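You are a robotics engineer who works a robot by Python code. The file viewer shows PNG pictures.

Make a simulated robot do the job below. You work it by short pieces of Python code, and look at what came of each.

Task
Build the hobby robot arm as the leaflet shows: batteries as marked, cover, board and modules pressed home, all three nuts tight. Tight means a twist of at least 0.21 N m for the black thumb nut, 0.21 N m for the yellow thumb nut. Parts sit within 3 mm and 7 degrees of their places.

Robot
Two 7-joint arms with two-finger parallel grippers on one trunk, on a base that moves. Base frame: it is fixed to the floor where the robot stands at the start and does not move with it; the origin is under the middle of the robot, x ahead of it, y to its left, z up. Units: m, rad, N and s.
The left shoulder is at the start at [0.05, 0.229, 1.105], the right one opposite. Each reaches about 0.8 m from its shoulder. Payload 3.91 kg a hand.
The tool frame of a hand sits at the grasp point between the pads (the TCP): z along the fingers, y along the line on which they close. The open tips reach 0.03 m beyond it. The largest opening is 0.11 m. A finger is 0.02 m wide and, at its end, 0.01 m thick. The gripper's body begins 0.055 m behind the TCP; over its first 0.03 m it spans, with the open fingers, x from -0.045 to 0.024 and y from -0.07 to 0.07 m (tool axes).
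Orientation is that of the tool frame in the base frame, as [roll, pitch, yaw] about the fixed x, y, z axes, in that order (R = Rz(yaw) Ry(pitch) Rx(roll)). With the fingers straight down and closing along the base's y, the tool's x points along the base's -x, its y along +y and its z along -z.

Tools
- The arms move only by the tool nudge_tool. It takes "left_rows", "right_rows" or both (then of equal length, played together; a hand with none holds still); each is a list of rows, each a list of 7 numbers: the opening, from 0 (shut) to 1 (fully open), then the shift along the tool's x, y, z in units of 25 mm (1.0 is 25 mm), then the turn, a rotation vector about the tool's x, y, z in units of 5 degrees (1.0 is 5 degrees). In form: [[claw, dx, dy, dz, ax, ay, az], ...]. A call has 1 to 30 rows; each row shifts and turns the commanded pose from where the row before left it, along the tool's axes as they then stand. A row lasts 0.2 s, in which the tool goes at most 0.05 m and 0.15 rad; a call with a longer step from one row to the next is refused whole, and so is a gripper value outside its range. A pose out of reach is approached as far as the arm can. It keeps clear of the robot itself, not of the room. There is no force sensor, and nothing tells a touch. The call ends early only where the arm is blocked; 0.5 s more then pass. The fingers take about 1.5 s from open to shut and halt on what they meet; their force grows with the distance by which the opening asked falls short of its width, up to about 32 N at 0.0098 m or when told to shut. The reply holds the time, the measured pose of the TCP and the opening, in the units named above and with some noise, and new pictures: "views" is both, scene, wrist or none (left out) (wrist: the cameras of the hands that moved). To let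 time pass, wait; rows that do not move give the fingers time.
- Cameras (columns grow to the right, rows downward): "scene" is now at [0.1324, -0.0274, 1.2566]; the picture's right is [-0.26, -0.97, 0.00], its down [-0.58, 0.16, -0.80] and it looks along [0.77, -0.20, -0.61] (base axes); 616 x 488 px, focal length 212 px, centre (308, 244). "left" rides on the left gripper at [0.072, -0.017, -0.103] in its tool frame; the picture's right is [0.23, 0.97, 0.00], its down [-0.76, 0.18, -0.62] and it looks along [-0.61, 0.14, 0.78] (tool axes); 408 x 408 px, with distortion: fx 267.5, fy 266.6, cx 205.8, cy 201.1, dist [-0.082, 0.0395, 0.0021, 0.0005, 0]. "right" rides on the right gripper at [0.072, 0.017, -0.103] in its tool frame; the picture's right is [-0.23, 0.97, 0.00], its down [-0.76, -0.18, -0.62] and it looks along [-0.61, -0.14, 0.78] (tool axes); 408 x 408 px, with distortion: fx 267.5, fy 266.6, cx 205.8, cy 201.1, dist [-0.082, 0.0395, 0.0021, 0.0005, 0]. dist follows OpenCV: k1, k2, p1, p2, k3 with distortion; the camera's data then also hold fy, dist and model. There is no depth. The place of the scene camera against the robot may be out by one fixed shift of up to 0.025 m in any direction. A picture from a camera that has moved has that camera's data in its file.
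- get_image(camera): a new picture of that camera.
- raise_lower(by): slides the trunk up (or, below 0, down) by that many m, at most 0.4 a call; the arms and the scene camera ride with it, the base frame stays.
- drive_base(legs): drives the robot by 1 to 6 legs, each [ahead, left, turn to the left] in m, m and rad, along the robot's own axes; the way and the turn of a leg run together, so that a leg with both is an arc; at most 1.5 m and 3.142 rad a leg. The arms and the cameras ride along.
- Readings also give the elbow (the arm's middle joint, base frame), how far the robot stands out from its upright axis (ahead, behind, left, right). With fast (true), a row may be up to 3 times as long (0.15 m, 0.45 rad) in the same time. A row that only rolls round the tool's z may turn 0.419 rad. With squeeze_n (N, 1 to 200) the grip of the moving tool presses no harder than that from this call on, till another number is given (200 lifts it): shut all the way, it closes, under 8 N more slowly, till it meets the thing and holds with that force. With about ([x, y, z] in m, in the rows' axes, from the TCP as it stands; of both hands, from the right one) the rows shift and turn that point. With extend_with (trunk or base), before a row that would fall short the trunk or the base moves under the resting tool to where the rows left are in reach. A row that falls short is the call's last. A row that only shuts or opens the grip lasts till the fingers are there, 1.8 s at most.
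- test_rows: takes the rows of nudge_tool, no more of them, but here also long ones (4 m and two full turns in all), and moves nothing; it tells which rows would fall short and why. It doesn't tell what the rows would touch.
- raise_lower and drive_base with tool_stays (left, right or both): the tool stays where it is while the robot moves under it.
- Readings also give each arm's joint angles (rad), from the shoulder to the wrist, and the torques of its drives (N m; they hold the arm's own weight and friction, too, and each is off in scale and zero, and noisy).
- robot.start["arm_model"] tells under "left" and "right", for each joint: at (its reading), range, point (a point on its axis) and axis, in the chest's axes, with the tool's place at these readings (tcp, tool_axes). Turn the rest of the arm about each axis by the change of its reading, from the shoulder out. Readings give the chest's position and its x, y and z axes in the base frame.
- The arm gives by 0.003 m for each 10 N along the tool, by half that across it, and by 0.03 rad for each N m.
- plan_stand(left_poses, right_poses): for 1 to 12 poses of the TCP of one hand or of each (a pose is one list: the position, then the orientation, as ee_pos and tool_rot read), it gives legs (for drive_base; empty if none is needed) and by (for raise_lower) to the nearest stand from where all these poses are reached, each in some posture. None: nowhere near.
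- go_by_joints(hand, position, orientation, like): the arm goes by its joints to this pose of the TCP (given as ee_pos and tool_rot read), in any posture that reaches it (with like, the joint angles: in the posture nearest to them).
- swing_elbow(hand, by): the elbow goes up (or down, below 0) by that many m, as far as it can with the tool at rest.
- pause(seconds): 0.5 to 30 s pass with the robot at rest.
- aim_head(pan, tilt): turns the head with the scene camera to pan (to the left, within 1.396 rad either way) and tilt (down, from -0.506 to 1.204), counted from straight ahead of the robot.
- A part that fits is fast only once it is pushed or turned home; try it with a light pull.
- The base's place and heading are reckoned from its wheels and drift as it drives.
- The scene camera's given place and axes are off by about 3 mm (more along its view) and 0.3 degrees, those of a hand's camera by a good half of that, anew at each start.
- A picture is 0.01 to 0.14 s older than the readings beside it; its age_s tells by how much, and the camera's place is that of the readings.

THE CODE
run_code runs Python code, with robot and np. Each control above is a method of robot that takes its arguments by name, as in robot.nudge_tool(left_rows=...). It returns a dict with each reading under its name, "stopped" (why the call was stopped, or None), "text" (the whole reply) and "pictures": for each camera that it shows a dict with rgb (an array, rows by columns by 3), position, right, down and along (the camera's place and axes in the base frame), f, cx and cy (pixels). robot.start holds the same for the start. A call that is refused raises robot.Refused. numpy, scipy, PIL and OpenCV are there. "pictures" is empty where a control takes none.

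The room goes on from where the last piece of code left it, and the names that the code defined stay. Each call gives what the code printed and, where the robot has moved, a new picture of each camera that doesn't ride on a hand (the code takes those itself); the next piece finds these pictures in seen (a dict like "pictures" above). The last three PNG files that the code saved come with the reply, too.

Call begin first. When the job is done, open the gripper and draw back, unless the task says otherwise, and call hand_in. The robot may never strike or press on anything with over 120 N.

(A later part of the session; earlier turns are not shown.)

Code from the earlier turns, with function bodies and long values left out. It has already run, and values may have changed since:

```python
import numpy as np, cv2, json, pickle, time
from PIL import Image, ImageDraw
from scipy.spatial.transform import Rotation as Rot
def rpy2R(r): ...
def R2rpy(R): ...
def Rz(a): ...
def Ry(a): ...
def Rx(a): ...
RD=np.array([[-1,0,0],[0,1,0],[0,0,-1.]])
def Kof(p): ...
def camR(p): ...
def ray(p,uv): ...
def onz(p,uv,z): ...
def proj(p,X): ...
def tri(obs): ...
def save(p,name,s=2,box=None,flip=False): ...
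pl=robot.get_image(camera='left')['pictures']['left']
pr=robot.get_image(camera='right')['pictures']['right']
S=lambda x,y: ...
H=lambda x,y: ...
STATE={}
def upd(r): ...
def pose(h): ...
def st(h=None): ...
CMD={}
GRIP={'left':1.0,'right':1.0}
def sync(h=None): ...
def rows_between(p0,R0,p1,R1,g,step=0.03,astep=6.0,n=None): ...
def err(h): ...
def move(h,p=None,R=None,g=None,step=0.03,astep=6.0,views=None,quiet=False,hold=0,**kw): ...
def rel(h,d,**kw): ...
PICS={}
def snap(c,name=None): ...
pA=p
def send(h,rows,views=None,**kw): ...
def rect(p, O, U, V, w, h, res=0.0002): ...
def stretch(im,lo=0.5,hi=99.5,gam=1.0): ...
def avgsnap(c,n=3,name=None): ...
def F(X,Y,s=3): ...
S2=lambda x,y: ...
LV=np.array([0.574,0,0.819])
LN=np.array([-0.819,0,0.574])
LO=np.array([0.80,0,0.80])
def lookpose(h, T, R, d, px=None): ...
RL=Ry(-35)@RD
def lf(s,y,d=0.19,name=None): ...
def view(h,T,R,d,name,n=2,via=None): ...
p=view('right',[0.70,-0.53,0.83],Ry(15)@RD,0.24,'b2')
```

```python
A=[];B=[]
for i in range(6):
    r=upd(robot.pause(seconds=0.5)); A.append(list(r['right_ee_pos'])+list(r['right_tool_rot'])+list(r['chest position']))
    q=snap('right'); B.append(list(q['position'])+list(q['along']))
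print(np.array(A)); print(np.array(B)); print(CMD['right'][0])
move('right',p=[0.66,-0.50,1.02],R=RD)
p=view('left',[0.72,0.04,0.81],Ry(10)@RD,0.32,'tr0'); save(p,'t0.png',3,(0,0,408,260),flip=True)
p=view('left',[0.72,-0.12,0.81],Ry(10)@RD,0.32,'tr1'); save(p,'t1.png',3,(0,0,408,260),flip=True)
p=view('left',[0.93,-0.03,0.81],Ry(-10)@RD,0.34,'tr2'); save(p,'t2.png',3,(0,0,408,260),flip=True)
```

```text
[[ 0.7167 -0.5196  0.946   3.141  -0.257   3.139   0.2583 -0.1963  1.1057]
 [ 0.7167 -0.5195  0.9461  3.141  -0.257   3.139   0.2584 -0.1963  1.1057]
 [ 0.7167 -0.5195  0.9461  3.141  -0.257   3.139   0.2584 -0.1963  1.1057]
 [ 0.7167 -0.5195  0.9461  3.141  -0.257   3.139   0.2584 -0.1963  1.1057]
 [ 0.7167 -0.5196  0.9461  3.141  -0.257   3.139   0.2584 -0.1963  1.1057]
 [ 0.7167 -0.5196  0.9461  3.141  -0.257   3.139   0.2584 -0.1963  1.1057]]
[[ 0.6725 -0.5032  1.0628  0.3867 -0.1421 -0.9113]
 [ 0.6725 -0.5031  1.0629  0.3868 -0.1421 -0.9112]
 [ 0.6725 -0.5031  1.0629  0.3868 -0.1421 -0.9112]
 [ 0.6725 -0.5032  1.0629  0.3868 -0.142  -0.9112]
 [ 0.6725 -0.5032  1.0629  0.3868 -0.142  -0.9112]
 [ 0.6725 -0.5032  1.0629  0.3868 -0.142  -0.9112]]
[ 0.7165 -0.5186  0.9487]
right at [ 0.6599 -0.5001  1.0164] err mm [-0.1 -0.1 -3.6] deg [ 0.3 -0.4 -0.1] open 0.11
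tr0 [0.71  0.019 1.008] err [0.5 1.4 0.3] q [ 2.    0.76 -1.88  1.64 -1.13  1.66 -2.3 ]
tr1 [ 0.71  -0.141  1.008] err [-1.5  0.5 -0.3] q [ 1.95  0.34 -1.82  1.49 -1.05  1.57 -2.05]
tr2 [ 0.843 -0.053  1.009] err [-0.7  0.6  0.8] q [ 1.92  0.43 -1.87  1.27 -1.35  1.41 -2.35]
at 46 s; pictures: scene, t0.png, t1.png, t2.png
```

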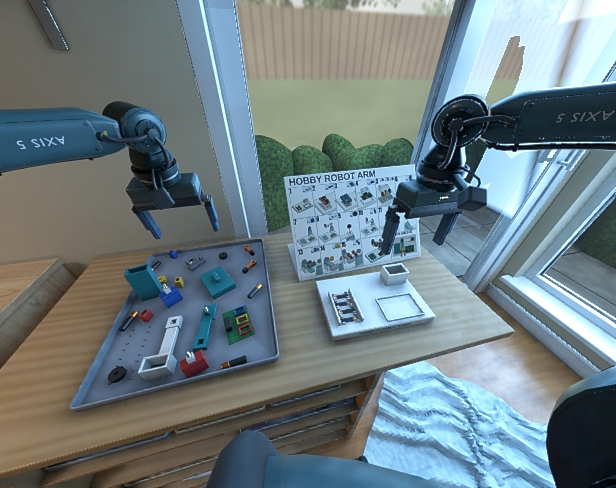

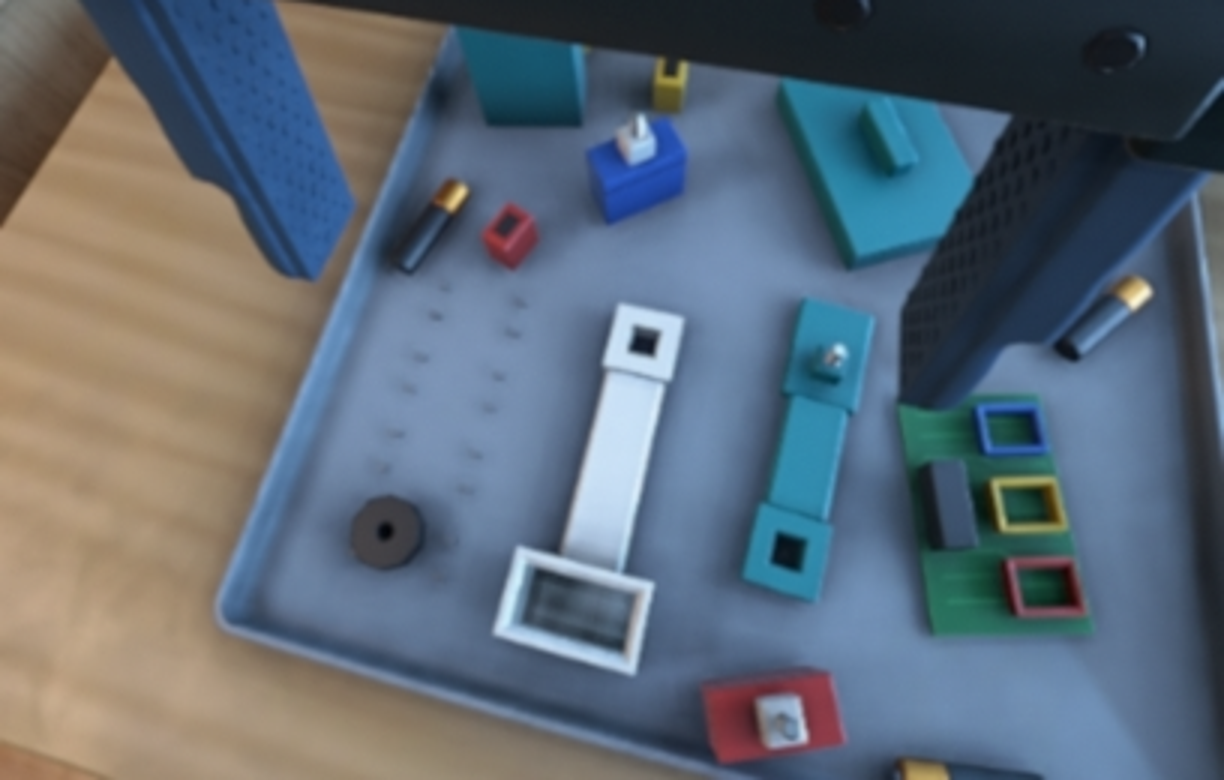

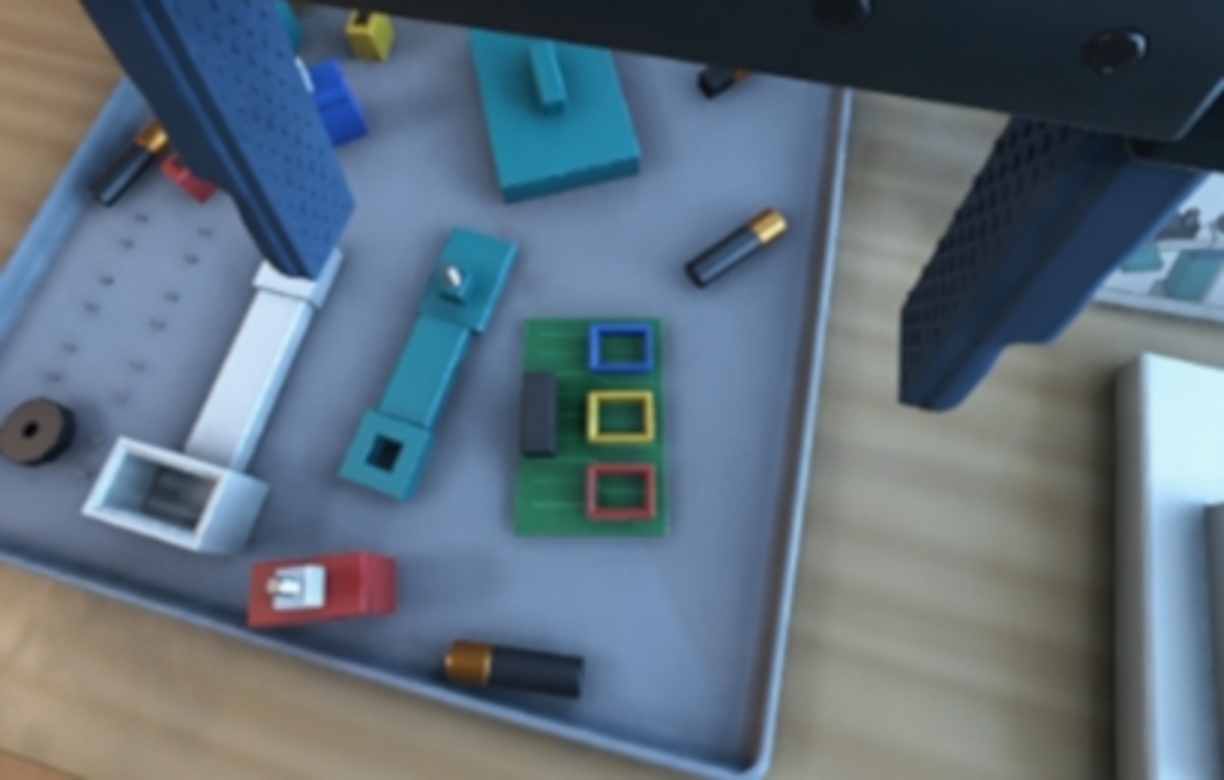

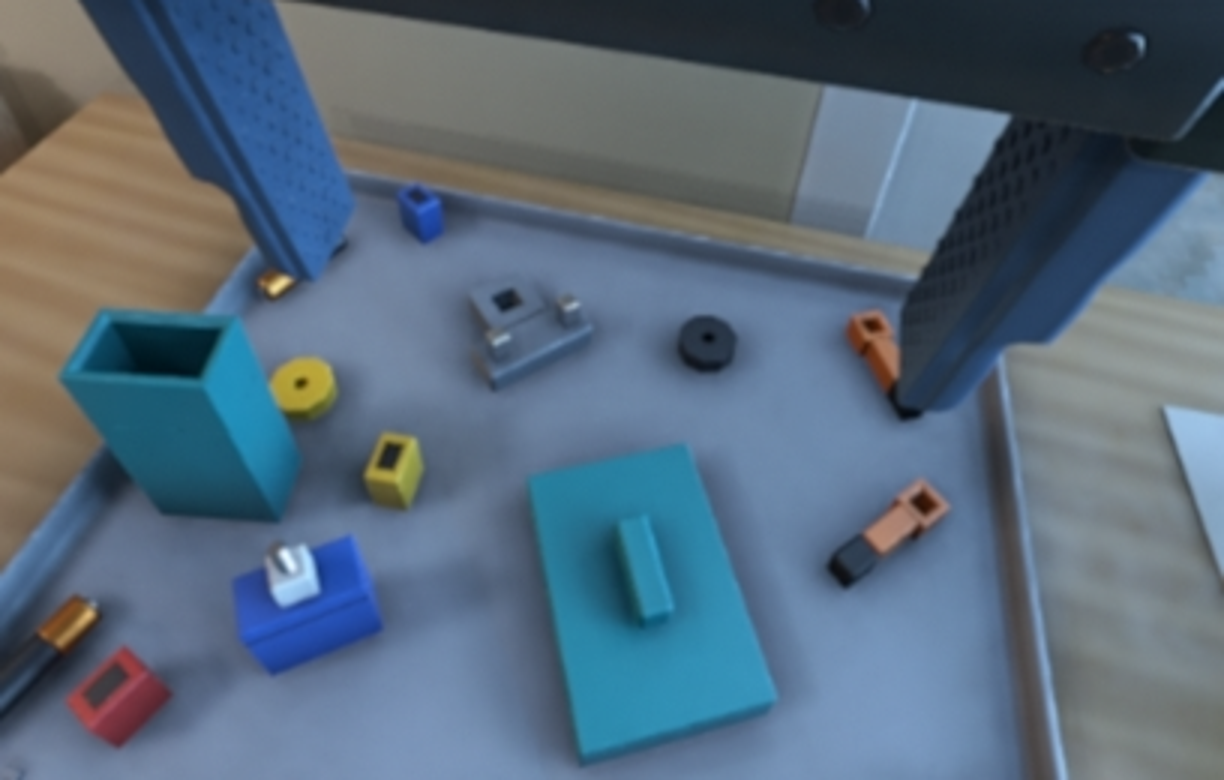

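```python
lib5=r'''
from scipy.optimize import least_squares
AM=robot.start['arm_model']
def fk(h,q,full=False):
    m=AM[h]; R=np.eye(3); t=np.zeros(3); pts=[];axs=[]
    for i in range(7):
        a=np.array(m['axis'][i],float);a/=np.linalg.norm(a);pt=np.array(m['point'][i])
        pts.append(R@pt+t); axs.append(R@a)
        th=q[i]-m['at'][i]; Kx=np.array([[0,-a[2],a[1]],[a[2],0,-a[0]],[-a[1],a[0],0]])
        Ri=np.eye(3)+np.sin(th)*Kx+(1-np.cos(th))*Kx@Kx
        t=R@(pt-Ri@pt)+t; R=R@Ri
    P=R@np.array(m['tcp'])+t; RR=R@np.array(m['tool_axes']).T
    return (P,RR,np.array(pts),np.array(axs)) if full else (P,RR)
def chest():
    return np.array(STATE['chest position']),np.array(STATE['chest axes']).T
def ik(h,p,R,q0=None,ch=None,margin=0.05,w=0.002):
    c,Rc=ch if ch is not None else chest()
    pl=Rc.T@(np.array(p)-c); Rl=Rc.T@R
    rg=np.array(AM[h]['range']); lo=rg[:,0]+margin; hi=rg[:,1]-margin
    q0=np.clip(np.array(STATE[h+'_joint angles'] if q0 is None else q0,float),lo+1e-4,hi-1e-4)
    def f(q):
        P,RR=fk(h,q); return np.r_[P-pl,0.2*Rot.from_matrix(RR@Rl.T).as_rotvec(),w*(q-q0)]
    s=least_squares(f,q0,bounds=(lo,hi),max_nfev=80)
    e=f(s.x); return s.x,np.linalg.norm(e[:3]),np.linalg.norm(e[3:6])/0.2
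'''
open('lib5.py','w').write(lib5); exec(lib5)
for h in ['left','right']:
    P,R=fk(h,STATE[h+'_joint angles']); c,Rc=chest(); print(h,Rc@P+c,pose(h)[0],np.degrees(Rot.from_matrix(Rc@R@pose(h)[1].T).as_rotvec()))
def G(X,Y,s=3,box=(0,0,408,260)): return (box[2]-X/s-0.5,box[3]-Y/s-0.5)
t0,t1,t2=PICS['tr0'],PICS['tr1'],PICS['tr2']
print('nut',tri([(t0,G(385,532)),(t1,G(30,430))]))
print('teal hole',tri([(t0,G(788,552)),(t1,G(384,454))]))
print('board corner',tri([(t0,G(932,634)),(t1,G(515,533))]))
print('dot',tri([(t0,G(436,316)),(t1,G(127,244))]))
print('cover corner',tri([(t0,G(850,266)),(t1,G(505,201)),(t2,G(583,762))]))
print('ymod',tri([(t0,G(672,66)),(t2,G(391,455))]))
print('blue servo tip',tri([(t0,G(640,118)),(t2,G(280,552))]))
for n,uv,z in [('bluemod',(420,195),0.835),('batt',(275,284),0.815),('palm',(508,299),0.82),('nut2',(707,338),0.82),('fing1',(872,323),0.82),('fing2',(924,502),0.82),('ynut',(301,383),0.82),('col',(220,500),0.81),('cover',(645,565),0.84),('redmod',(105,683),0.835)]:
    print(n,onz(t2,G(*uv),z))
b0,b1,b2=PICS['b0'],PICS['b1'],PICS['b2']
G0=lambda x,y:G(x,y,3,(0,0,408,240)); G4=lambda x,y:G(x,y,4,(50,0,360,240))
for a,b in [((338,350),(451,283)),((427,401),(618,371)),((333,482),(476,511)),((432,543),(657,610))]: print('plus',tri([(b0,G0(*a)),(b1,G4(*b))]))
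print('sock',tri([(b0,G0(755,209)),(b2,G4(582,384))]))
```

```text
left [ 0.8401 -0.0527  1.0087] [ 0.8424 -0.0526  1.0102] [-0.0126  0.0911 -0.1371]
right [ 0.6588 -0.5006  1.0161] [ 0.66   -0.4998  1.0163] [-0.2379  0.1849  0.0059]
nut (array([0.659 , 0.1046, 0.795 ]), [0.91, 0.91])
teal hole (array([ 0.6857, -0.0466,  0.7932]), [1.08, 1.08])
board corner (array([ 0.6693, -0.1046,  0.7819]), [0.91, 0.91])
dot (array([0.7508, 0.117 , 0.7812]), [0.85, 0.85])
cover corner (array([ 0.8115, -0.0604,  0.7839]), [1.01, 1.62, 0.65])
ymod (array([0.8899, 0.0363, 0.8068]), [0.13, 0.13])
blue servo tip (array([0.8304, 0.0401, 0.8496]), [0.36, 0.36])
bluemod [1.0057 0.0677 0.835 ]
batt [0.952  0.1193 0.815 ]
palm [0.9671 0.0122 0.82  ]
nut2 [ 0.9676 -0.0767  0.82  ]
fing1 [ 0.9932 -0.1474  0.82  ]
fing2 [ 0.9117 -0.1653  0.82  ]
ynut [0.9041 0.0794 0.82  ]
col [0.855  0.0892 0.81  ]
cover [ 0.858  -0.0688  0.84  ]
redmod [0.7881 0.0767 0.835 ]
plus (array([ 0.7158, -0.3675,  0.8035]), [0.45, 0.45])
plus (array([ 0.6911, -0.3969,  0.8025]), [0.56, 0.56])
plus (array([ 0.6703, -0.3644,  0.8029]), [0.53, 0.53])
plus (array([ 0.6455, -0.394 ,  0.8017]), [0.51, 0.51])
sock (array([ 0.7171, -0.5188,  0.8418]), [0.77, 0.77])
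at 46 s; pictures: none, as the robot has not moved
```

```python
move('left',p=[0.66,0.10,1.03],R=RD)
move('left',p=[0.60,0.16,0.99],R=Rz(30)@Ry(35)@RD)
p=snap('left','gapA'); save(p,'t0.png',3,(0,0,408,260),flip=True)
move('left',p=[0.56,0.14,0.96],R=Rz(65)@Ry(50)@RD)
p=snap('left','gapB'); save(p,'t1.png',3,(0,0,408,260),flip=True)
st('left')
```

```text
left at [0.6591 0.0993 1.0314] err mm [-0.9 -0.7  1.4] deg [-0.3 -0.4  0.1] open 0.1099
left at [0.6001 0.1607 0.9895] err mm [ 0.1  0.7 -0.5] deg [-0.2  0.1  0.1] open 0.1099
left at [0.5582 0.1393 0.9611] err mm [-1.8 -0.7  1.1] deg [-0.3  0.2  0.2] open 0.1099
left pos [0.5582, 0.1393, 0.9611] rot [ 179.9  -50.4 -114.6] open 0.1099 q [1.986, 1.569, -2.059, 1.873, -0.723, 1.625, -1.705]
at 52 s; pictures: scene, t0.png, t1.png
```

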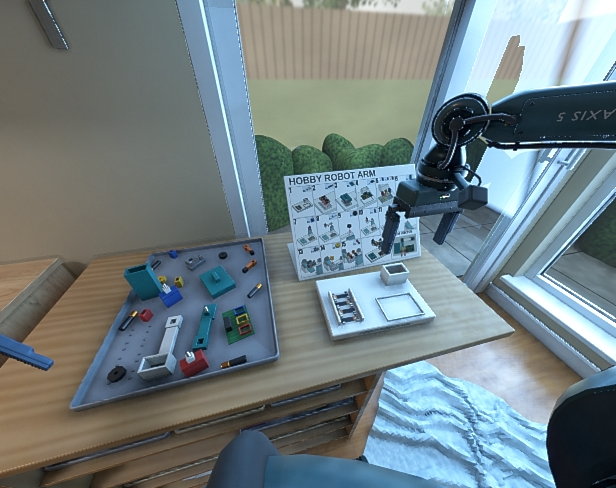

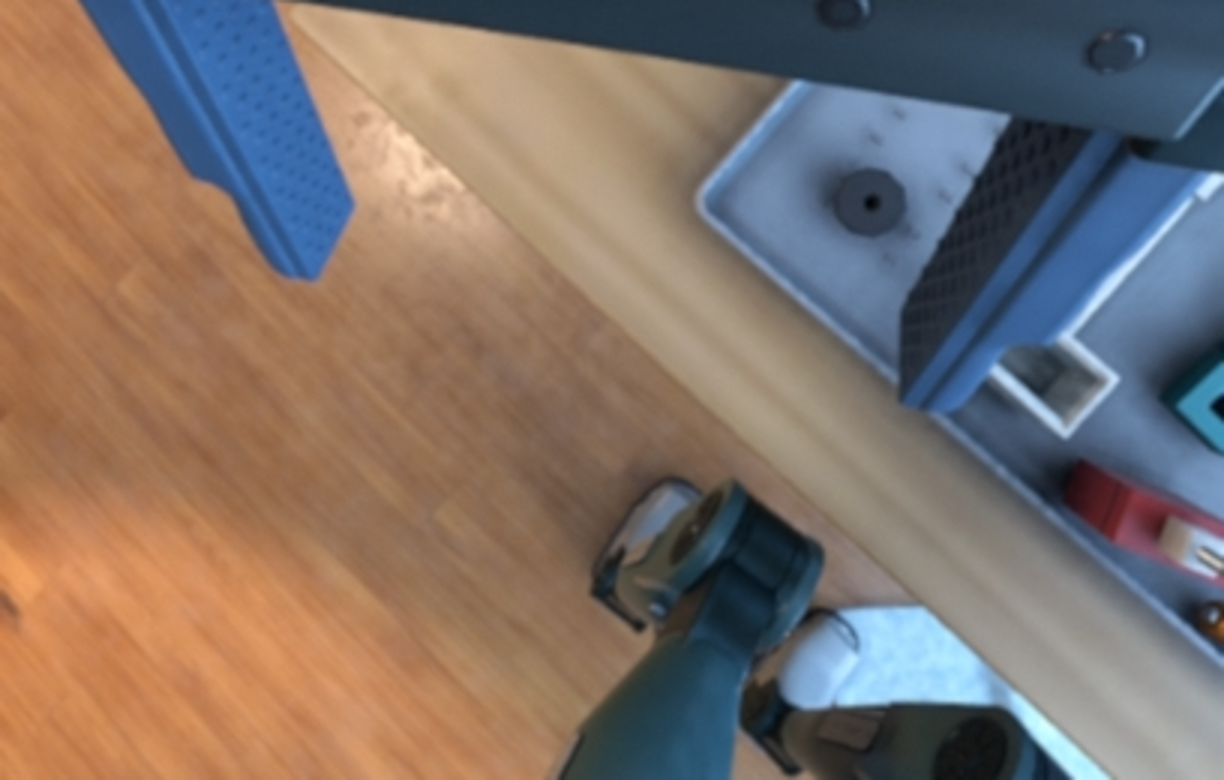

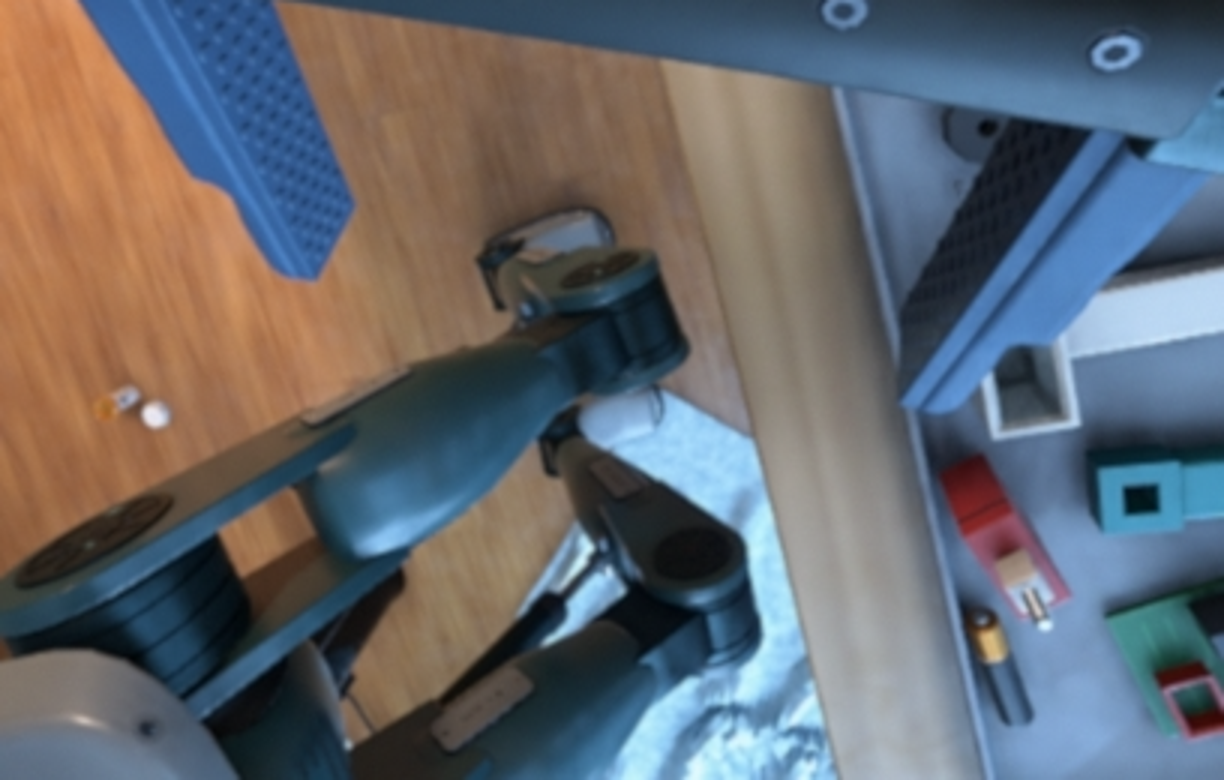

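```python
a,b=PICS['gapA'],PICS['gapB']
print('knee',tri([(a,G(735,481)),(b,G(652,252))]),tri([(a,G(822,548)),(b,G(689,352))]))
print('edge',onz(a,G(500,213),0.778),onz(a,G(1000,672),0.778),onz(b,G(662,62),0.778),onz(b,G(835,778),0.778))
print('bottle',onz(b,G(118,403),0.01),onz(b,G(155,414),0.01))
print('rug',onz(b,G(662,388),0.0), onz(b,G(752,436),0.0))
for z in (0.4,0.45): print('rknee',onz(b,G(760,620),z))
print('shelf0',onz(pl,H(527,146),0),onz(pl,H(133,42),0), onz(pr,H(352,157),0))
print('shelf mid',tri([(pl,H(527,146)),(pA,H(468,357))]))
```

```text
knee (array([ 0.4315, -0.0407,  0.2788]), [0.25, 0.25]) (array([ 0.4706, -0.0932,  0.4395]), [0.52, 0.52])
edge [0.5553 0.2184 0.778 ] [ 0.5493 -0.0575  0.778 ] [0.5531 0.157  0.778 ] [ 0.544  -0.1762  0.778 ]
bottle [-0.5936 -0.162   0.01  ] [-0.5275 -0.1944  0.01  ]
rug [ 0.3359 -0.315   0.    ] [ 0.4451 -0.4158  0.    ]
rknee [ 0.4583 -0.3986  0.4   ]
rknee [ 0.4679 -0.3575  0.45  ]
shelf0 [0.5813 0.3464 0.    ] [ 0.5698 -0.4508  0.    ] [ 0.5618 -0.4469  0.    ]
shelf mid (array([0.5736, 0.3306, 0.0506]), [3.44, 3.44])
at 52 s; pictures: none, as the robot has not moved
```

```python
move('left',p=[0.64,0.08,1.05],R=RD)
r=upd(robot.drive_base(legs=[[0.05,0,0]])); print(r['stopped'],r['robot x, y, heading'],r['chest position']); sync(); st()
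r=upd(robot.swing_elbow(hand='right',by=-0.12)); print(r['stopped'],r['right_elbow']); st('right')
```

```text
left at [0.6388 0.0808 1.0513] err mm [-1.2  0.8  1.3] deg [-0.1  0.1 -0. ] open 0.1099
stopped in leg 1: the robot was blocked (the scanner: something stands in the base's way); the commanded pose is now the measured one [0.2705, -0.1946, -0.004] [0.2707, -0.1962, 1.1087]
left pos [0.652, 0.0792, 1.0504] rot [-179.9   -0.2 -179.9] open 0.1099 q [2.199, 1.101, -1.864, 2.012, -1.203, 1.698, -2.243]
right pos [0.6743, -0.5008, 1.0152] rot [179.6   0.3 179.9] open 0.11 q [-0.634, 2.121, 0.74, 1.958, -1.155, 1.431, -2.429]
None [0.4504, -0.6999, 1.1636]
right pos [0.6743, -0.5009, 1.015] rot [179.6   0.3 179.9] open 0.11 q [-1.15, 1.984, 1.391, 1.958, -1.337, 1.693, -2.34]
at 59 s; pictures: scene
```

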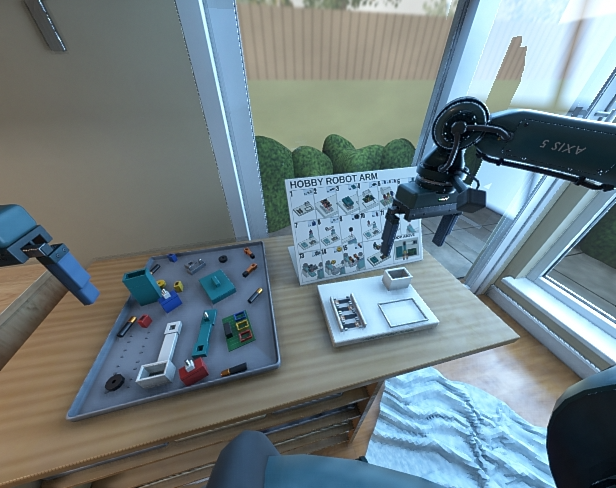

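```python
sync()
move('right',p=[0.58,-0.58,1.15],R=RD)
q,e,a=ik('right',[0.58,-0.58,1.15],RD,q0=[2.0,1.16,-1.75,1.96,-1.34,1.69,-2.34]); print(q,e,a)
try:
    r=upd(robot.go_by_joints(hand='right',position=[0.58,-0.58,1.15],orientation=list(R2rpy(RD)),like=[float(x) for x in q])); print(r['stopped']); print(r['text'][:300])
except robot.Refused as ex: print('refused',ex)
sync(); st(); print(STATE['right_elbow'])
```

```text
right at [ 0.5787 -0.5803  1.1519] err mm [-1.3 -0.3  1.9] deg [0.2 0.2 0. ] open 0.11
[ 2.9171  1.2693 -2.3255  1.9236 -1.0544  1.9571 -2.5248] 0.014708469259845912 0.017658362387782678
None
t: 67.2
left_ee_pos: [0.6521, 0.0792, 1.0504]
left_tool_rot: [-3.14, -0.003, -3.14]
left_opening: 0.1099
left_joint angles: [2.197, 1.101, -1.859, 2.011, -1.201, 1.703, -2.243]
left_joint torques: [9.05, -4.9, 4.32, -1.62, 0.08, 0.15, 0.08]
left_elbow: [0.4522, 0.3019, 1.1945]
right_ee_pos: [0.5798,
left pos [0.6521, 0.0792, 1.0504] rot [-179.9   -0.2 -179.9] open 0.1099 q [2.197, 1.101, -1.859, 2.011, -1.201, 1.703, -2.243]
right pos [0.5798, -0.5798, 1.1496] rot [ 179.9    0.  -180. ] open 0.11 q [2.95, 1.292, -2.323, 1.923, -1.051, 2.016, -2.527]
[0.353, -0.7204, 1.2031]
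at 67 s; pictures: scene
```

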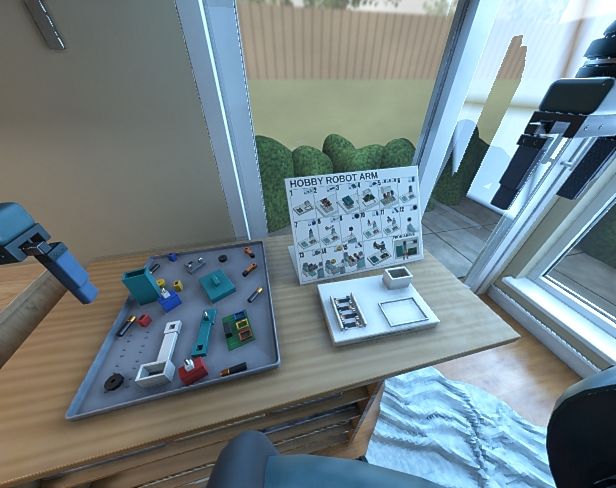

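```python
lib6=r'''
def gpts(h,g=1.0):
    w=0.055*g; s=1 if h=='right' else -1
    P=[[x,y,0.03] for x in(-.01,.01) for y in(-w-.01,w+.01,-w,w)]
    P+=[[x,y,z] for x in(-.045,.024) for y in(-.07,.07) for z in(-.055,-.11)]
    P+=[[x,s*y,z] for x in(.055,.10) for y in(-.01,.045) for z in(-.09,-.135)]
    return np.array(P)
def clear(h,p1,R1,p0=None,R0=None):
    if p0 is None: p0,R0=CMD[h]
    rv=Rot.from_matrix(R0.T@R1).as_rotvec(); G_=gpts(h); ml=1;mz=2
    for t in np.linspace(0,1,21):
        X=p0+(np.array(p1)-p0)*t+G_@(R0@Rot.from_rotvec(rv*t).as_matrix()).T
        m=(X[:,1]<-0.29)&(X[:,1]>-0.74)&(X[:,2]<1.07)
        if m.any(): ml=min(ml,((X[m]-LO)@LN).min())
        mz=min(mz,X[:,2].min())
    return round(ml,3),round(mz,3)
def reach(h,p1,R1):
    p0,R0=CMD[h]
    rows=rows_between(p0,R0,np.array(p1,float),R1,GRIP[h],0.04,8)
    if len(rows)>30: rows=rows_between(p0,R0,np.array(p1,float),R1,GRIP[h],n=30)
    t=robot.test_rows(**{h+'_rows':rows})['text']
    return True if t.startswith('every row is in reach') else t
def view(h,T,R,d,name,n=2,minl=0.025,minz=0.86):
    tp=lookpose(h,T,R,d); c=clear(h,tp,R); ok=reach(h,tp,R)
    if c[0]<minl or c[1]<minz or ok is not True:
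        print(name,'SKIP',c,ok); return None
    move(h,p=tp,R=R,quiet=True,hold=2)
    p=avgsnap(h,n,name); p['T']=np.array(T); p['q']=STATE[h+'_joint angles']
    print(name,np.round(tp,3),'err',np.round(err(h)[0],1),'q',np.round(STATE[h+'_joint angles'],2),c)
    return p
def sheet(names,fn,cols=4,s=0.75):
    ims=[np.asarray(PICS[n]['rgb'])[:250][::-1,::-1] for n in names if n in PICS]
    while len(ims)%cols: ims.append(np.zeros_like(ims[0]))
    im=np.vstack([np.hstack(ims[i:i+cols]) for i in range(0,len(ims),cols)])
    Image.fromarray(im).resize((int(im.shape[1]*s),int(im.shape[0]*s)),Image.BICUBIC).save(fn)
'''
open('lib6.py','w').write(lib6); exec(lib6)
move('right',p=[0.70,-0.52,1.02],R=Ry(-20)@RD); st('right')
names=[]
for i,(s,y,pit,yaw,roll,d) in enumerate([(0.14,-0.51,-35,0,0,0.26),(0.14,-0.46,-35,25,10,0.22),(0.12,-0.56,-35,-25,0,0.22),(0.14,-0.51,-40,0,45,0.22),(0.14,-0.51,-45,0,90,0.25),(0.14,-0.53,-50,-10,135,0.22),(0.14,-0.51,-45,0,180,0.24),(0.12,-0.51,-25,0,180,0.22),(0.14,-0.51,-40,0,225,0.22),(0.14,-0.51,-40,0,270,0.24)]):
    R=Rz(yaw)@Ry(pit)@RD@Rz(roll); n=f'cR{i}'
    if view('right',LO+LV*s+[0.012,y,0],R,d,n) is not None: names.append(n)
sheet(names,'a.png')
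```

```text
right at [ 0.7007 -0.5193  1.0223] err mm [0.7 0.7 2.3] deg [-0.4  0.1  0.1] open 0.11
right pos [0.7007, -0.5193, 1.0223] rot [-179.6   19.9 -179.7] open 0.11 q [2.353, 1.253, -2.143, 2.089, -1.534, 1.372, -2.354]
cR0 [ 0.795 -0.496  1.015] err [1.2 1.5 1.5] q [ 2.17  1.07 -2.11  1.93 -1.79  1.07 -2.23] (np.float64(0.095), np.float64(0.984))
cR1 [ 0.831 -0.477  0.994] err [0.8 0.5 0. ] q [ 2.02  1.03 -2.04  1.73 -1.51  0.87 -2.72] (np.float64(0.036), np.float64(0.957))
cR2 [ 0.827 -0.525  0.976] err [-1.1  1.5  1.2] q [ 2.08  0.93 -2.16  1.79 -1.93  1.16 -1.76] (np.float64(0.027), np.float64(0.946))
cR3 [ 0.829 -0.498  0.992] err [-0.3 -0.5  0.6] q [ 2.02  1.06 -2.04  1.87 -1.94  0.96 -1.4 ] (np.float64(0.027), np.float64(0.935))
cR4 [ 0.811 -0.492  1.014] err [3.3 0.1 0.4] q [ 2.01  1.13 -1.96  1.99 -2.05  1.02 -0.54] (np.float64(0.044), np.float64(0.935))
cR5 [ 0.824 -0.519  0.988] err [ 2.7 -0.5 -0.3] q [ 1.84  1.14 -1.88  1.98 -2.32  1.06  0.47] (np.float64(0.054), np.float64(0.928))
cR6 [ 0.819 -0.521  1.009] err [ 1.6 -0.3  0.3] q [ 1.8   1.2  -1.72  1.93 -2.05  1.04  0.89] (np.float64(0.054), np.float64(0.928))
cR7 [ 0.845 -0.519  0.993] err [ 1.1 -0.5 -0.1] q [ 1.84  0.97 -1.77  1.57 -1.67  1.24  0.62] (np.float64(0.042), np.float64(0.961))
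cR8 [ 0.827 -0.522  0.991] err [-0.1 -0.3  0.8] q [ 1.74  1.15 -1.7   1.86 -1.99  1.06  1.62] (np.float64(0.041), np.float64(0.934))
cR9 [ 0.807 -0.525  0.998] err [ 1.5 -0.7 -1.8] q [ 1.75  1.21 -1.67  1.93 -1.98  1.1   2.4 ] (np.float64(0.045), np.float64(0.931))
at 87 s; pictures: scene, a.png
```

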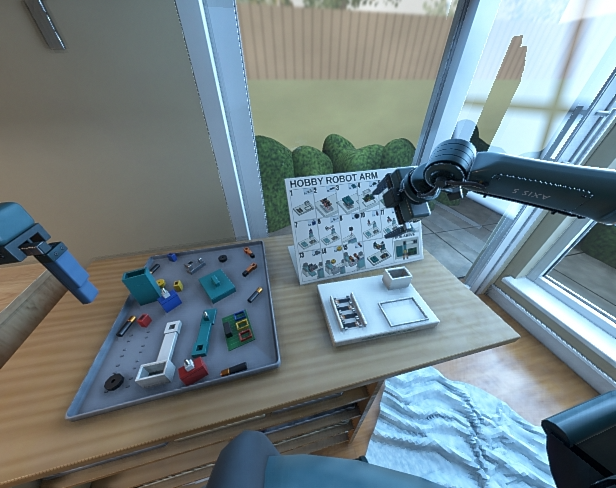

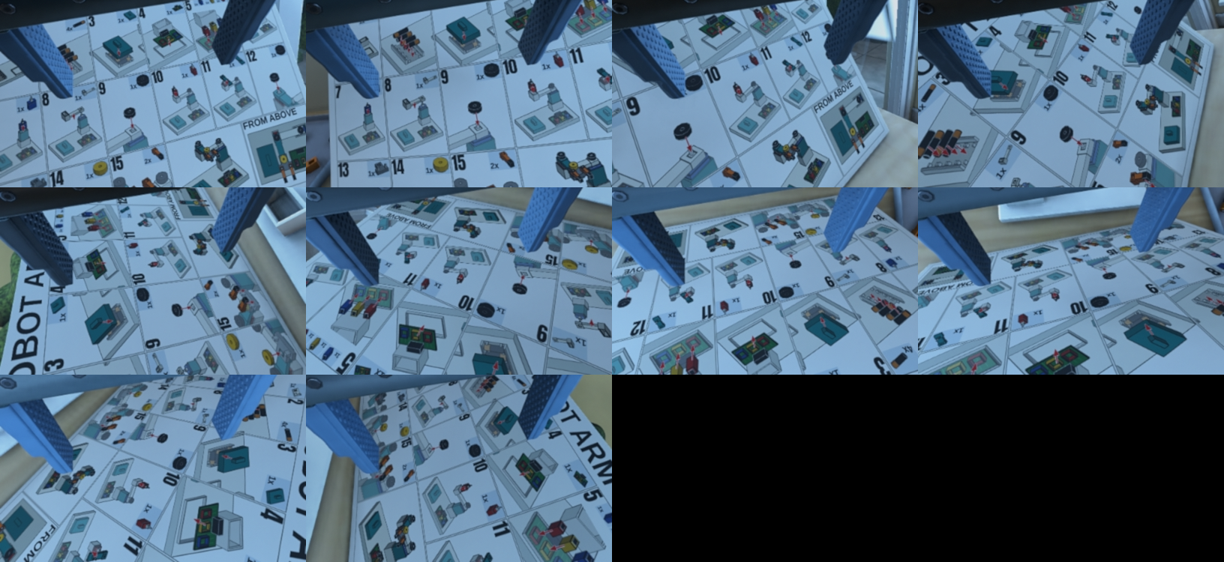

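```python
move('right',p=[0.74,-0.56,1.05],R=Ry(-25)@RD@Rz(150))
move('right',p=[0.66,-0.68,1.05],R=RD@Rz(30))
move('left',p=[0.72,-0.15,1.05],R=Rz(-30)@Ry(-20)@RD)
namesL=[]
for i,(s,y,pit,yaw,roll,d) in enumerate([(0.12,-0.42,-35,-30,0,0.27),(0.12,-0.40,-35,-15,10,0.22),(0.10,-0.41,-40,-40,20,0.23),(0.13,-0.40,-40,-25,-45,0.23),(0.13,-0.41,-45,-25,-90,0.25),(0.14,-0.40,-50,-20,-135,0.23),(0.13,-0.40,-45,-25,-180,0.24),(0.14,-0.40,-45,-25,-225,0.23),(0.14,-0.40,-45,-25,-265,0.24)]):
    R=Rz(yaw)@Ry(pit)@RD@Rz(roll); n=f'cL{i}'
    if view('left',LO+LV*s+[0.012,y,0],R,d,n,minl=0.02) is not None: namesL.append(n)
sheet(namesL,'a.png')
```

```text
right at [ 0.7399 -0.5595  1.0506] err mm [-0.1  0.5  0.6] deg [ 0.2 -0.   0.3] open 0.11
right at [ 0.6624 -0.6817  1.0501] err mm [ 2.4 -1.7  0.1] deg [-0.3 -0.2  0.1] open 0.11
left at [ 0.7206 -0.1514  1.053 ] err mm [ 0.6 -1.4  3. ] deg [0.  0.2 0.1] open 0.1099
cL0 [ 0.782 -0.38   1.004] err [-1.  -0.1  1.5] q [ 1.89 -0.17 -1.78  1.26 -1.7   1.05 -2.13] (np.float64(0.076), np.float64(0.973))
cL1 [ 0.816 -0.39   0.975] err [2.4 0.8 2.2] q [ 1.83 -0.33 -1.86  0.99 -1.72  1.1  -2.15] (np.float64(0.04), np.float64(0.939))
cL2 [ 0.803 -0.362  0.957] err [1.9 1.4 1.4] q [ 1.82 -0.06 -1.88  1.35 -1.81  0.8  -2.57] (np.float64(0.027), np.float64(0.914))
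cL3 [ 0.816 -0.384  0.99 ] err [1.9 1.8 1.6] q [ 1.79 -0.19 -1.76  1.18 -1.9   1.05 -1.25] (np.float64(0.027), np.float64(0.914))
cL4 [ 0.805 -0.392  1.006] err [2.6 2.2 0.7] q [ 1.76 -0.17 -1.68  1.26 -2.07  1.1  -0.39] (np.float64(0.058), np.float64(0.932))
cL5 [ 0.822 -0.375  0.997] err [1.9 1.5 0.3] q [ 1.63 -0.14 -1.6   1.3  -2.32  1.19  0.48] (np.float64(0.049), np.float64(0.934))
cL6 [ 0.825 -0.359  1.001] err [1.9 0.9 0.9] q [ 1.54 -0.08 -1.44  1.31 -2.29  1.24  1.02] (np.float64(0.044), np.float64(0.937))
cL7 [ 0.829 -0.354  0.993] err [1.3 0.  1.7] q [ 1.4  -0.09 -1.29  1.32 -2.43  1.31  1.71] (np.float64(0.043), np.float64(0.934))
cL8 [ 0.816 -0.347  0.992] err [2.4 1.3 2.1] q [ 1.27 -0.1  -1.14  1.39 -2.58  1.43  2.33] (np.float64(0.045), np.float64(0.924))
at 118 s; pictures: scene, a.png
```

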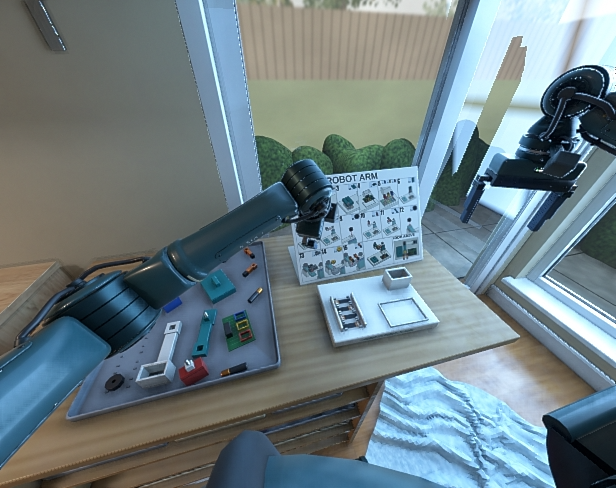

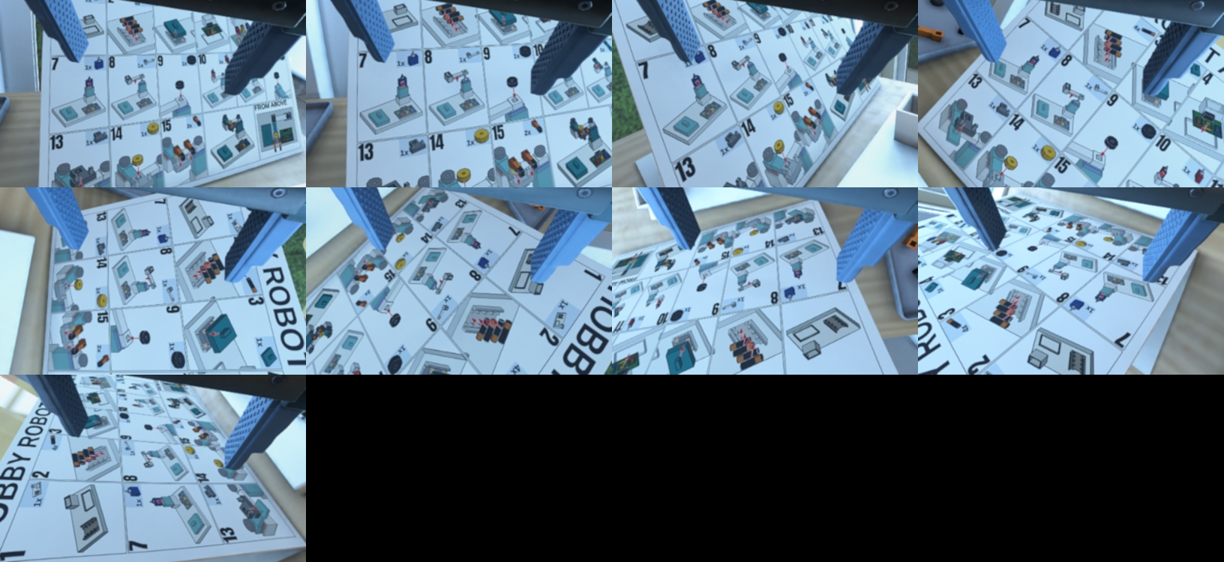

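```python
move('left',p=[0.74,-0.2,1.05],R=Rz(-25)@Ry(-25)@RD@Rz(-140))
move('left',p=[0.68,0.0,1.05],R=RD)
pickle.dump(PICS,open('pics.pkl','wb'))
MASK={}
m=np.zeros((408,408),np.uint8)
cv2.fillPoly(m,[np.array([(2,2),(405,2),(405,150),(372,140),(345,128),(325,113),(306,115),(305,158),(343,215),(105,250),(130,188),(118,158),(95,160),(65,195),(25,255),(2,262)])],255); MASK['right']=m
m=np.zeros((408,408),np.uint8)
cv2.fillPoly(m,[np.array([(2,2),(405,2),(405,265),(385,255),(350,195),(318,162),(298,162),(285,190),(312,255),(78,215),(113,160),(113,120),(88,118),(55,140),(2,195)])],255); MASK['left']=m
def planeframe(c,n):
    n=n/np.linalg.norm(n); U=np.array([0,-1.,0]); U-=n*(U@n); U/=np.linalg.norm(U); V=np.cross(U,n)
    if V[2]>0: V=-V
    return U,V
# first plane from SIFT triangulation
sift=cv2.SIFT_create()
def feats(p):
    g=cv2.cvtColor(np.asarray(p['rgb']),cv2.COLOR_RGB2GRAY); g=cv2.resize(g,None,fx=2,fy=2,interpolation=cv2.INTER_CUBIC)
    g=cv2.normalize(g,None,0,255,cv2.NORM_MINMAX)
    k,d=sift.detectAndCompute(g,cv2.resize(MASK[p['cam']],None,fx=2,fy=2))
    return np.array([x.pt for x in k])/2-0.25,d
X=[]
for a,b in [('cR0','cR1'),('cR1','cR2'),('cR0','cR3'),('cR3','cR4'),('cR1','cR3'),('cR0','cR4')]:
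    ka,da=feats(PICS[a]);kb,db=feats(PICS[b])
    for m1,m2 in cv2.BFMatcher().knnMatch(da,db,k=2):
        if m1.distance<0.7*m2.distance:
            x,e=tri([(PICS[a],ka[m1.queryIdx]),(PICS[b],kb[m1.trainIdx])])
            if e[0]<1.5 and abs((x-LO)@LN)<0.04: X.append(x)
X=np.array(X); print(len(X))
w=np.ones(len(X),bool)
for it in range(5):
    c=X[w].mean(0); n=np.linalg.svd(X[w]-c)[2][2]; d=(X-c)@n; w=np.abs(d)<2*d[w].std()
n*=-np.sign(n[0]); print(c,n,d[w].std())
PC,PN=c,n
```

```text
left at [ 0.7414 -0.1986  1.0514] err mm [1.4 1.4 1.4] deg [ 0.1 -0.3 -0.2] open 0.1099
left at [0.6798 0.001  1.0514] err mm [-0.2  1.   1.4] deg [0.1 0.1 0.3] open 0.1099
1250
[ 0.8933 -0.5024  0.916 ] [-0.8562 -0.0348  0.5155] 0.004870936494712002
at 127 s; pictures: scene
```

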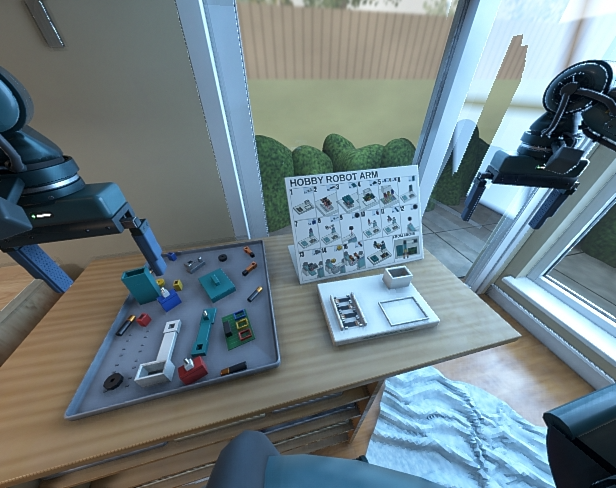

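```python
CAL={'left':np.zeros(6),'right':np.zeros(6)}
def cal(p,x=None):
    if p['cam']=='scene' or p.get('calibrated'): return p
    x=CAL[p['cam']] if x is None else x
    R=camR(p); R2=R@Rot.from_rotvec(x[3:]).as_matrix()
    q=dict(p); q['position']=np.array(p['position'])+R@x[:3]; q['right'],q['down'],q['along']=R2.T; q['calibrated']=True
    return q
allv=names+namesL
def match(PC,PN,res=0.0005,search=10):
    U,V=planeframe(PC,PN); O=PC+U*(-0.2-(PC[1]+0.51)*-1*0)+V*(-0.14)
    O=PC+U*((PC[1]+0.30))+V*(-0.15)
    ims={};ms={}
    for n in allv:
        p=cal(PICS[n]); im=rect(p,O,U,V,0.42,0.30,res).astype(np.float32).mean(2)
        q=dict(p); q['rgb']=MASK[p['cam']]; mk=rect(q,O,U,V,0.42,0.30,res)>250
        ims[n]=cv2.GaussianBlur(im,(0,0),1.2); ms[n]=mk
    tracks=[]; hw=18
    ny,nx=ims[allv[0]].shape
    for y in range(40,ny-40,24):
        for x in range(40,nx-40,24):
            vis=[n for n in allv if ms[n][y-hw-search:y+hw+search+1,x-hw-search:x+hw+search+1].all()]
            if len(vis)<4: continue
            Xw=O+U*(x+.5)*res+V*(y+.5)*res
            def qual(n):
                d=np.array(PICS[n]['position'])-Xw; r=np.linalg.norm(d); return (d@PN)/r/r/r
            ref=max(vis,key=qual); T=ims[ref][y-hw:y+hw+1,x-hw:x+hw+1]
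            gy,gx=np.gradient(T); ev=np.linalg.eigvalsh(np.array([[np.mean(gx*gx),np.mean(gx*gy)],[np.mean(gx*gy),np.mean(gy*gy)]]))
            if ev[0]<4: continue
            tr=[]
            for n in vis:
                d=np.array(PICS[n]['position'])-Xw
                if d@PN/np.linalg.norm(d)<0.45: continue
                cc=cv2.matchTemplate(ims[n][y-hw-search:y+hw+search+1,x-hw-search:x+hw+search+1],T,cv2.TM_CCOEFF_NORMED)
                j,i=np.unravel_index(cc.argmax(),cc.shape)
                if cc[j,i]<0.88 or i in(0,2*search) or j in (0,2*search): continue
                dx=i-search+0.5*(cc[j,i-1]-cc[j,i+1])/(cc[j,i-1]-2*cc[j,i]+cc[j,i+1]); dy=j-search+0.5*(cc[j-1,i]-cc[j+1,i])/(cc[j-1,i]-2*cc[j,i]+cc[j+1,i])
                tr.append((n,proj(cal(PICS[n]),Xw+U*dx*res+V*dy*res)[0]))
            if len(tr)>=4: tracks.append(tr)
    return tracks
def undist(p,uv):
    K,d=Kof(p); n=cv2.undistortPointsIter(np.array(uv,float).reshape(-1,1,2),K,d,None,None,(3,30,1e-9))[:,0]
    v=np.c_[n,np.ones(len(n))]; return v/np.linalg.norm(v,axis=1)[:,None]
def solve(tracks,PC,PN):
    ti=np.array([i for i,t in enumerate(tracks) for o in t]); vn=[o[0] for t in tracks for o in t]; uv=np.array([o[1] for t in tracks for o in t])
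    vc=np.zeros((len(ti),3)); idx={n:np.array([k for k,m in enumerate(vn) if m==n]) for n in allv}
    for n in allv:
        if len(idx[n]): vc[idx[n]]=undist(PICS[n],uv[idx[n]])
    U,V=planeframe(PC,PN); cnt=np.bincount(ti)
    def f(x,full=False):
        n_=PN+U*x[12]+V*x[13]; n_/=np.linalg.norm(n_); c=PC+PN*x[14]; Xs=np.zeros((len(ti),3))
        for n in allv:
            if not len(idx[n]): continue
            p=cal(PICS[n],x[:6] if PICS[n]['cam']=='right' else x[6:12]); v=vc[idx[n]]@camR(p).T; o=p['position']
            Xs[idx[n]]=o+v*(((c-o)@n_)/(v@n_))[:,None]
        M=np.stack([np.bincount(ti,Xs[:,k]) for k in range(3)],1)/cnt[:,None]
        r=(Xs-M[ti])*1000
        if full: return r,c,n_
        return r.ravel()
    s=least_squares(f,np.r_[CAL['right'],CAL['left'],0,0,0],loss='soft_l1',f_scale=0.3,x_scale=0.001)
    r,c,n_=f(s.x,True)
    print('rms',np.sqrt((r**2).sum(1).mean()),'R',s.x[:3]*1000,np.degrees(s.x[3:6]),'L',s.x[6:9]*1000,np.degrees(s.x[9:12]),c,n_)
    CAL['right']=s.x[:6];CAL['left']=s.x[6:12]
    return c,n_,{n:(len(idx[n]),r[idx[n]].mean(0).round(2),r[idx[n]].std(0).round(2)) for n in allv if len(idx[n])}
for it in range(3):
    tk=match(PC,PN,search=14 if it==0 else 6); print(len(tk))
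    PC,PN,rep=solve(tk,PC,PN)
for k,v in rep.items(): print(k,v)
```

```text
341
rms 1.1796002221514879 R [-1.4526 -0.5349  0.6154] [-0.3019 -0.1516  0.0986] L [-0.8754 -1.1651 -2.759 ] [0.0134 0.103  0.306 ] [ 0.892  -0.5025  0.9169] [-0.866  -0.0088  0.4999]
368
rms 1.1418878090988676 R [-1.887  -0.2637  1.0072] [-0.1859 -0.0618  0.1759] L [-1.0266 -0.7195 -2.4343] [0.1583 0.1237 0.3629] [ 0.8921 -0.5025  0.9168] [-0.8668 -0.0081  0.4985]
369
rms 1.1357300852087466 R [-1.9512 -0.2375  0.9966] [-0.1785 -0.0479  0.1803] L [-1.1029 -0.4501 -2.36  ] [0.2217 0.1408 0.372 ] [ 0.8921 -0.5025  0.9168] [-0.867  -0.0081  0.4983]
cR0 (236, array([-0.06, -0.35, -0.12]), array([0.1 , 0.35, 0.18]))
cR1 (158, array([-0.08,  0.85, -0.12]), array([0.1 , 0.17, 0.18]))
cR2 (137, array([-0.11, -0.48, -0.2 ]), array([0.09, 0.32, 0.16]))
cR3 (162, array([ 0.09, -0.2 ,  0.15]), array([0.12, 0.29, 0.2 ]))
cR4 (161, array([0.74, 1.86, 1.31]), array([0.22, 0.44, 0.38]))
cR5 (195, array([-0.34,  0.1 , -0.59]), array([0.12, 0.39, 0.21]))
cR6 (231, array([-0.36, -0.87, -0.64]), array([0.17, 0.22, 0.3 ]))
cR7 (134, array([0.8, 0.6, 1.4]), array([0.22, 0.54, 0.38]))
cR8 (195, array([-0.09,  0.16, -0.15]), array([0.17, 0.32, 0.3 ]))
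cR9 (190, array([0.14, 0.12, 0.24]), array([0.07, 0.2 , 0.13]))
cL0 (273, array([ 0.23, -0.84,  0.39]), array([0.09, 0.31, 0.16]))
cL1 (170, array([0.27, 0.38, 0.47]), array([0.12, 0.19, 0.22]))
cL2 (198, array([-0.66,  0.1 , -1.15]), array([0.16, 0.45, 0.27]))
cL3 (159, array([-0.23, -0.23, -0.41]), array([0.1 , 0.2 , 0.18]))
cL4 (174, array([-0.41, -0.17, -0.71]), array([0.12, 0.16, 0.21]))
cL5 (184, array([-0.05,  1.38, -0.06]), array([0.16, 0.25, 0.28]))
cL6 (253, array([ 0.01, -0.39,  0.02]), array([0.19, 0.38, 0.33]))
cL7 (187, array([0.61, 0.69, 1.06]), array([0.15, 0.34, 0.27]))
cL8 (196, array([-0.19, -1.42, -0.35]), array([0.14, 0.37, 0.24]))
at 127 s; pictures: none, as the robot has not moved
```

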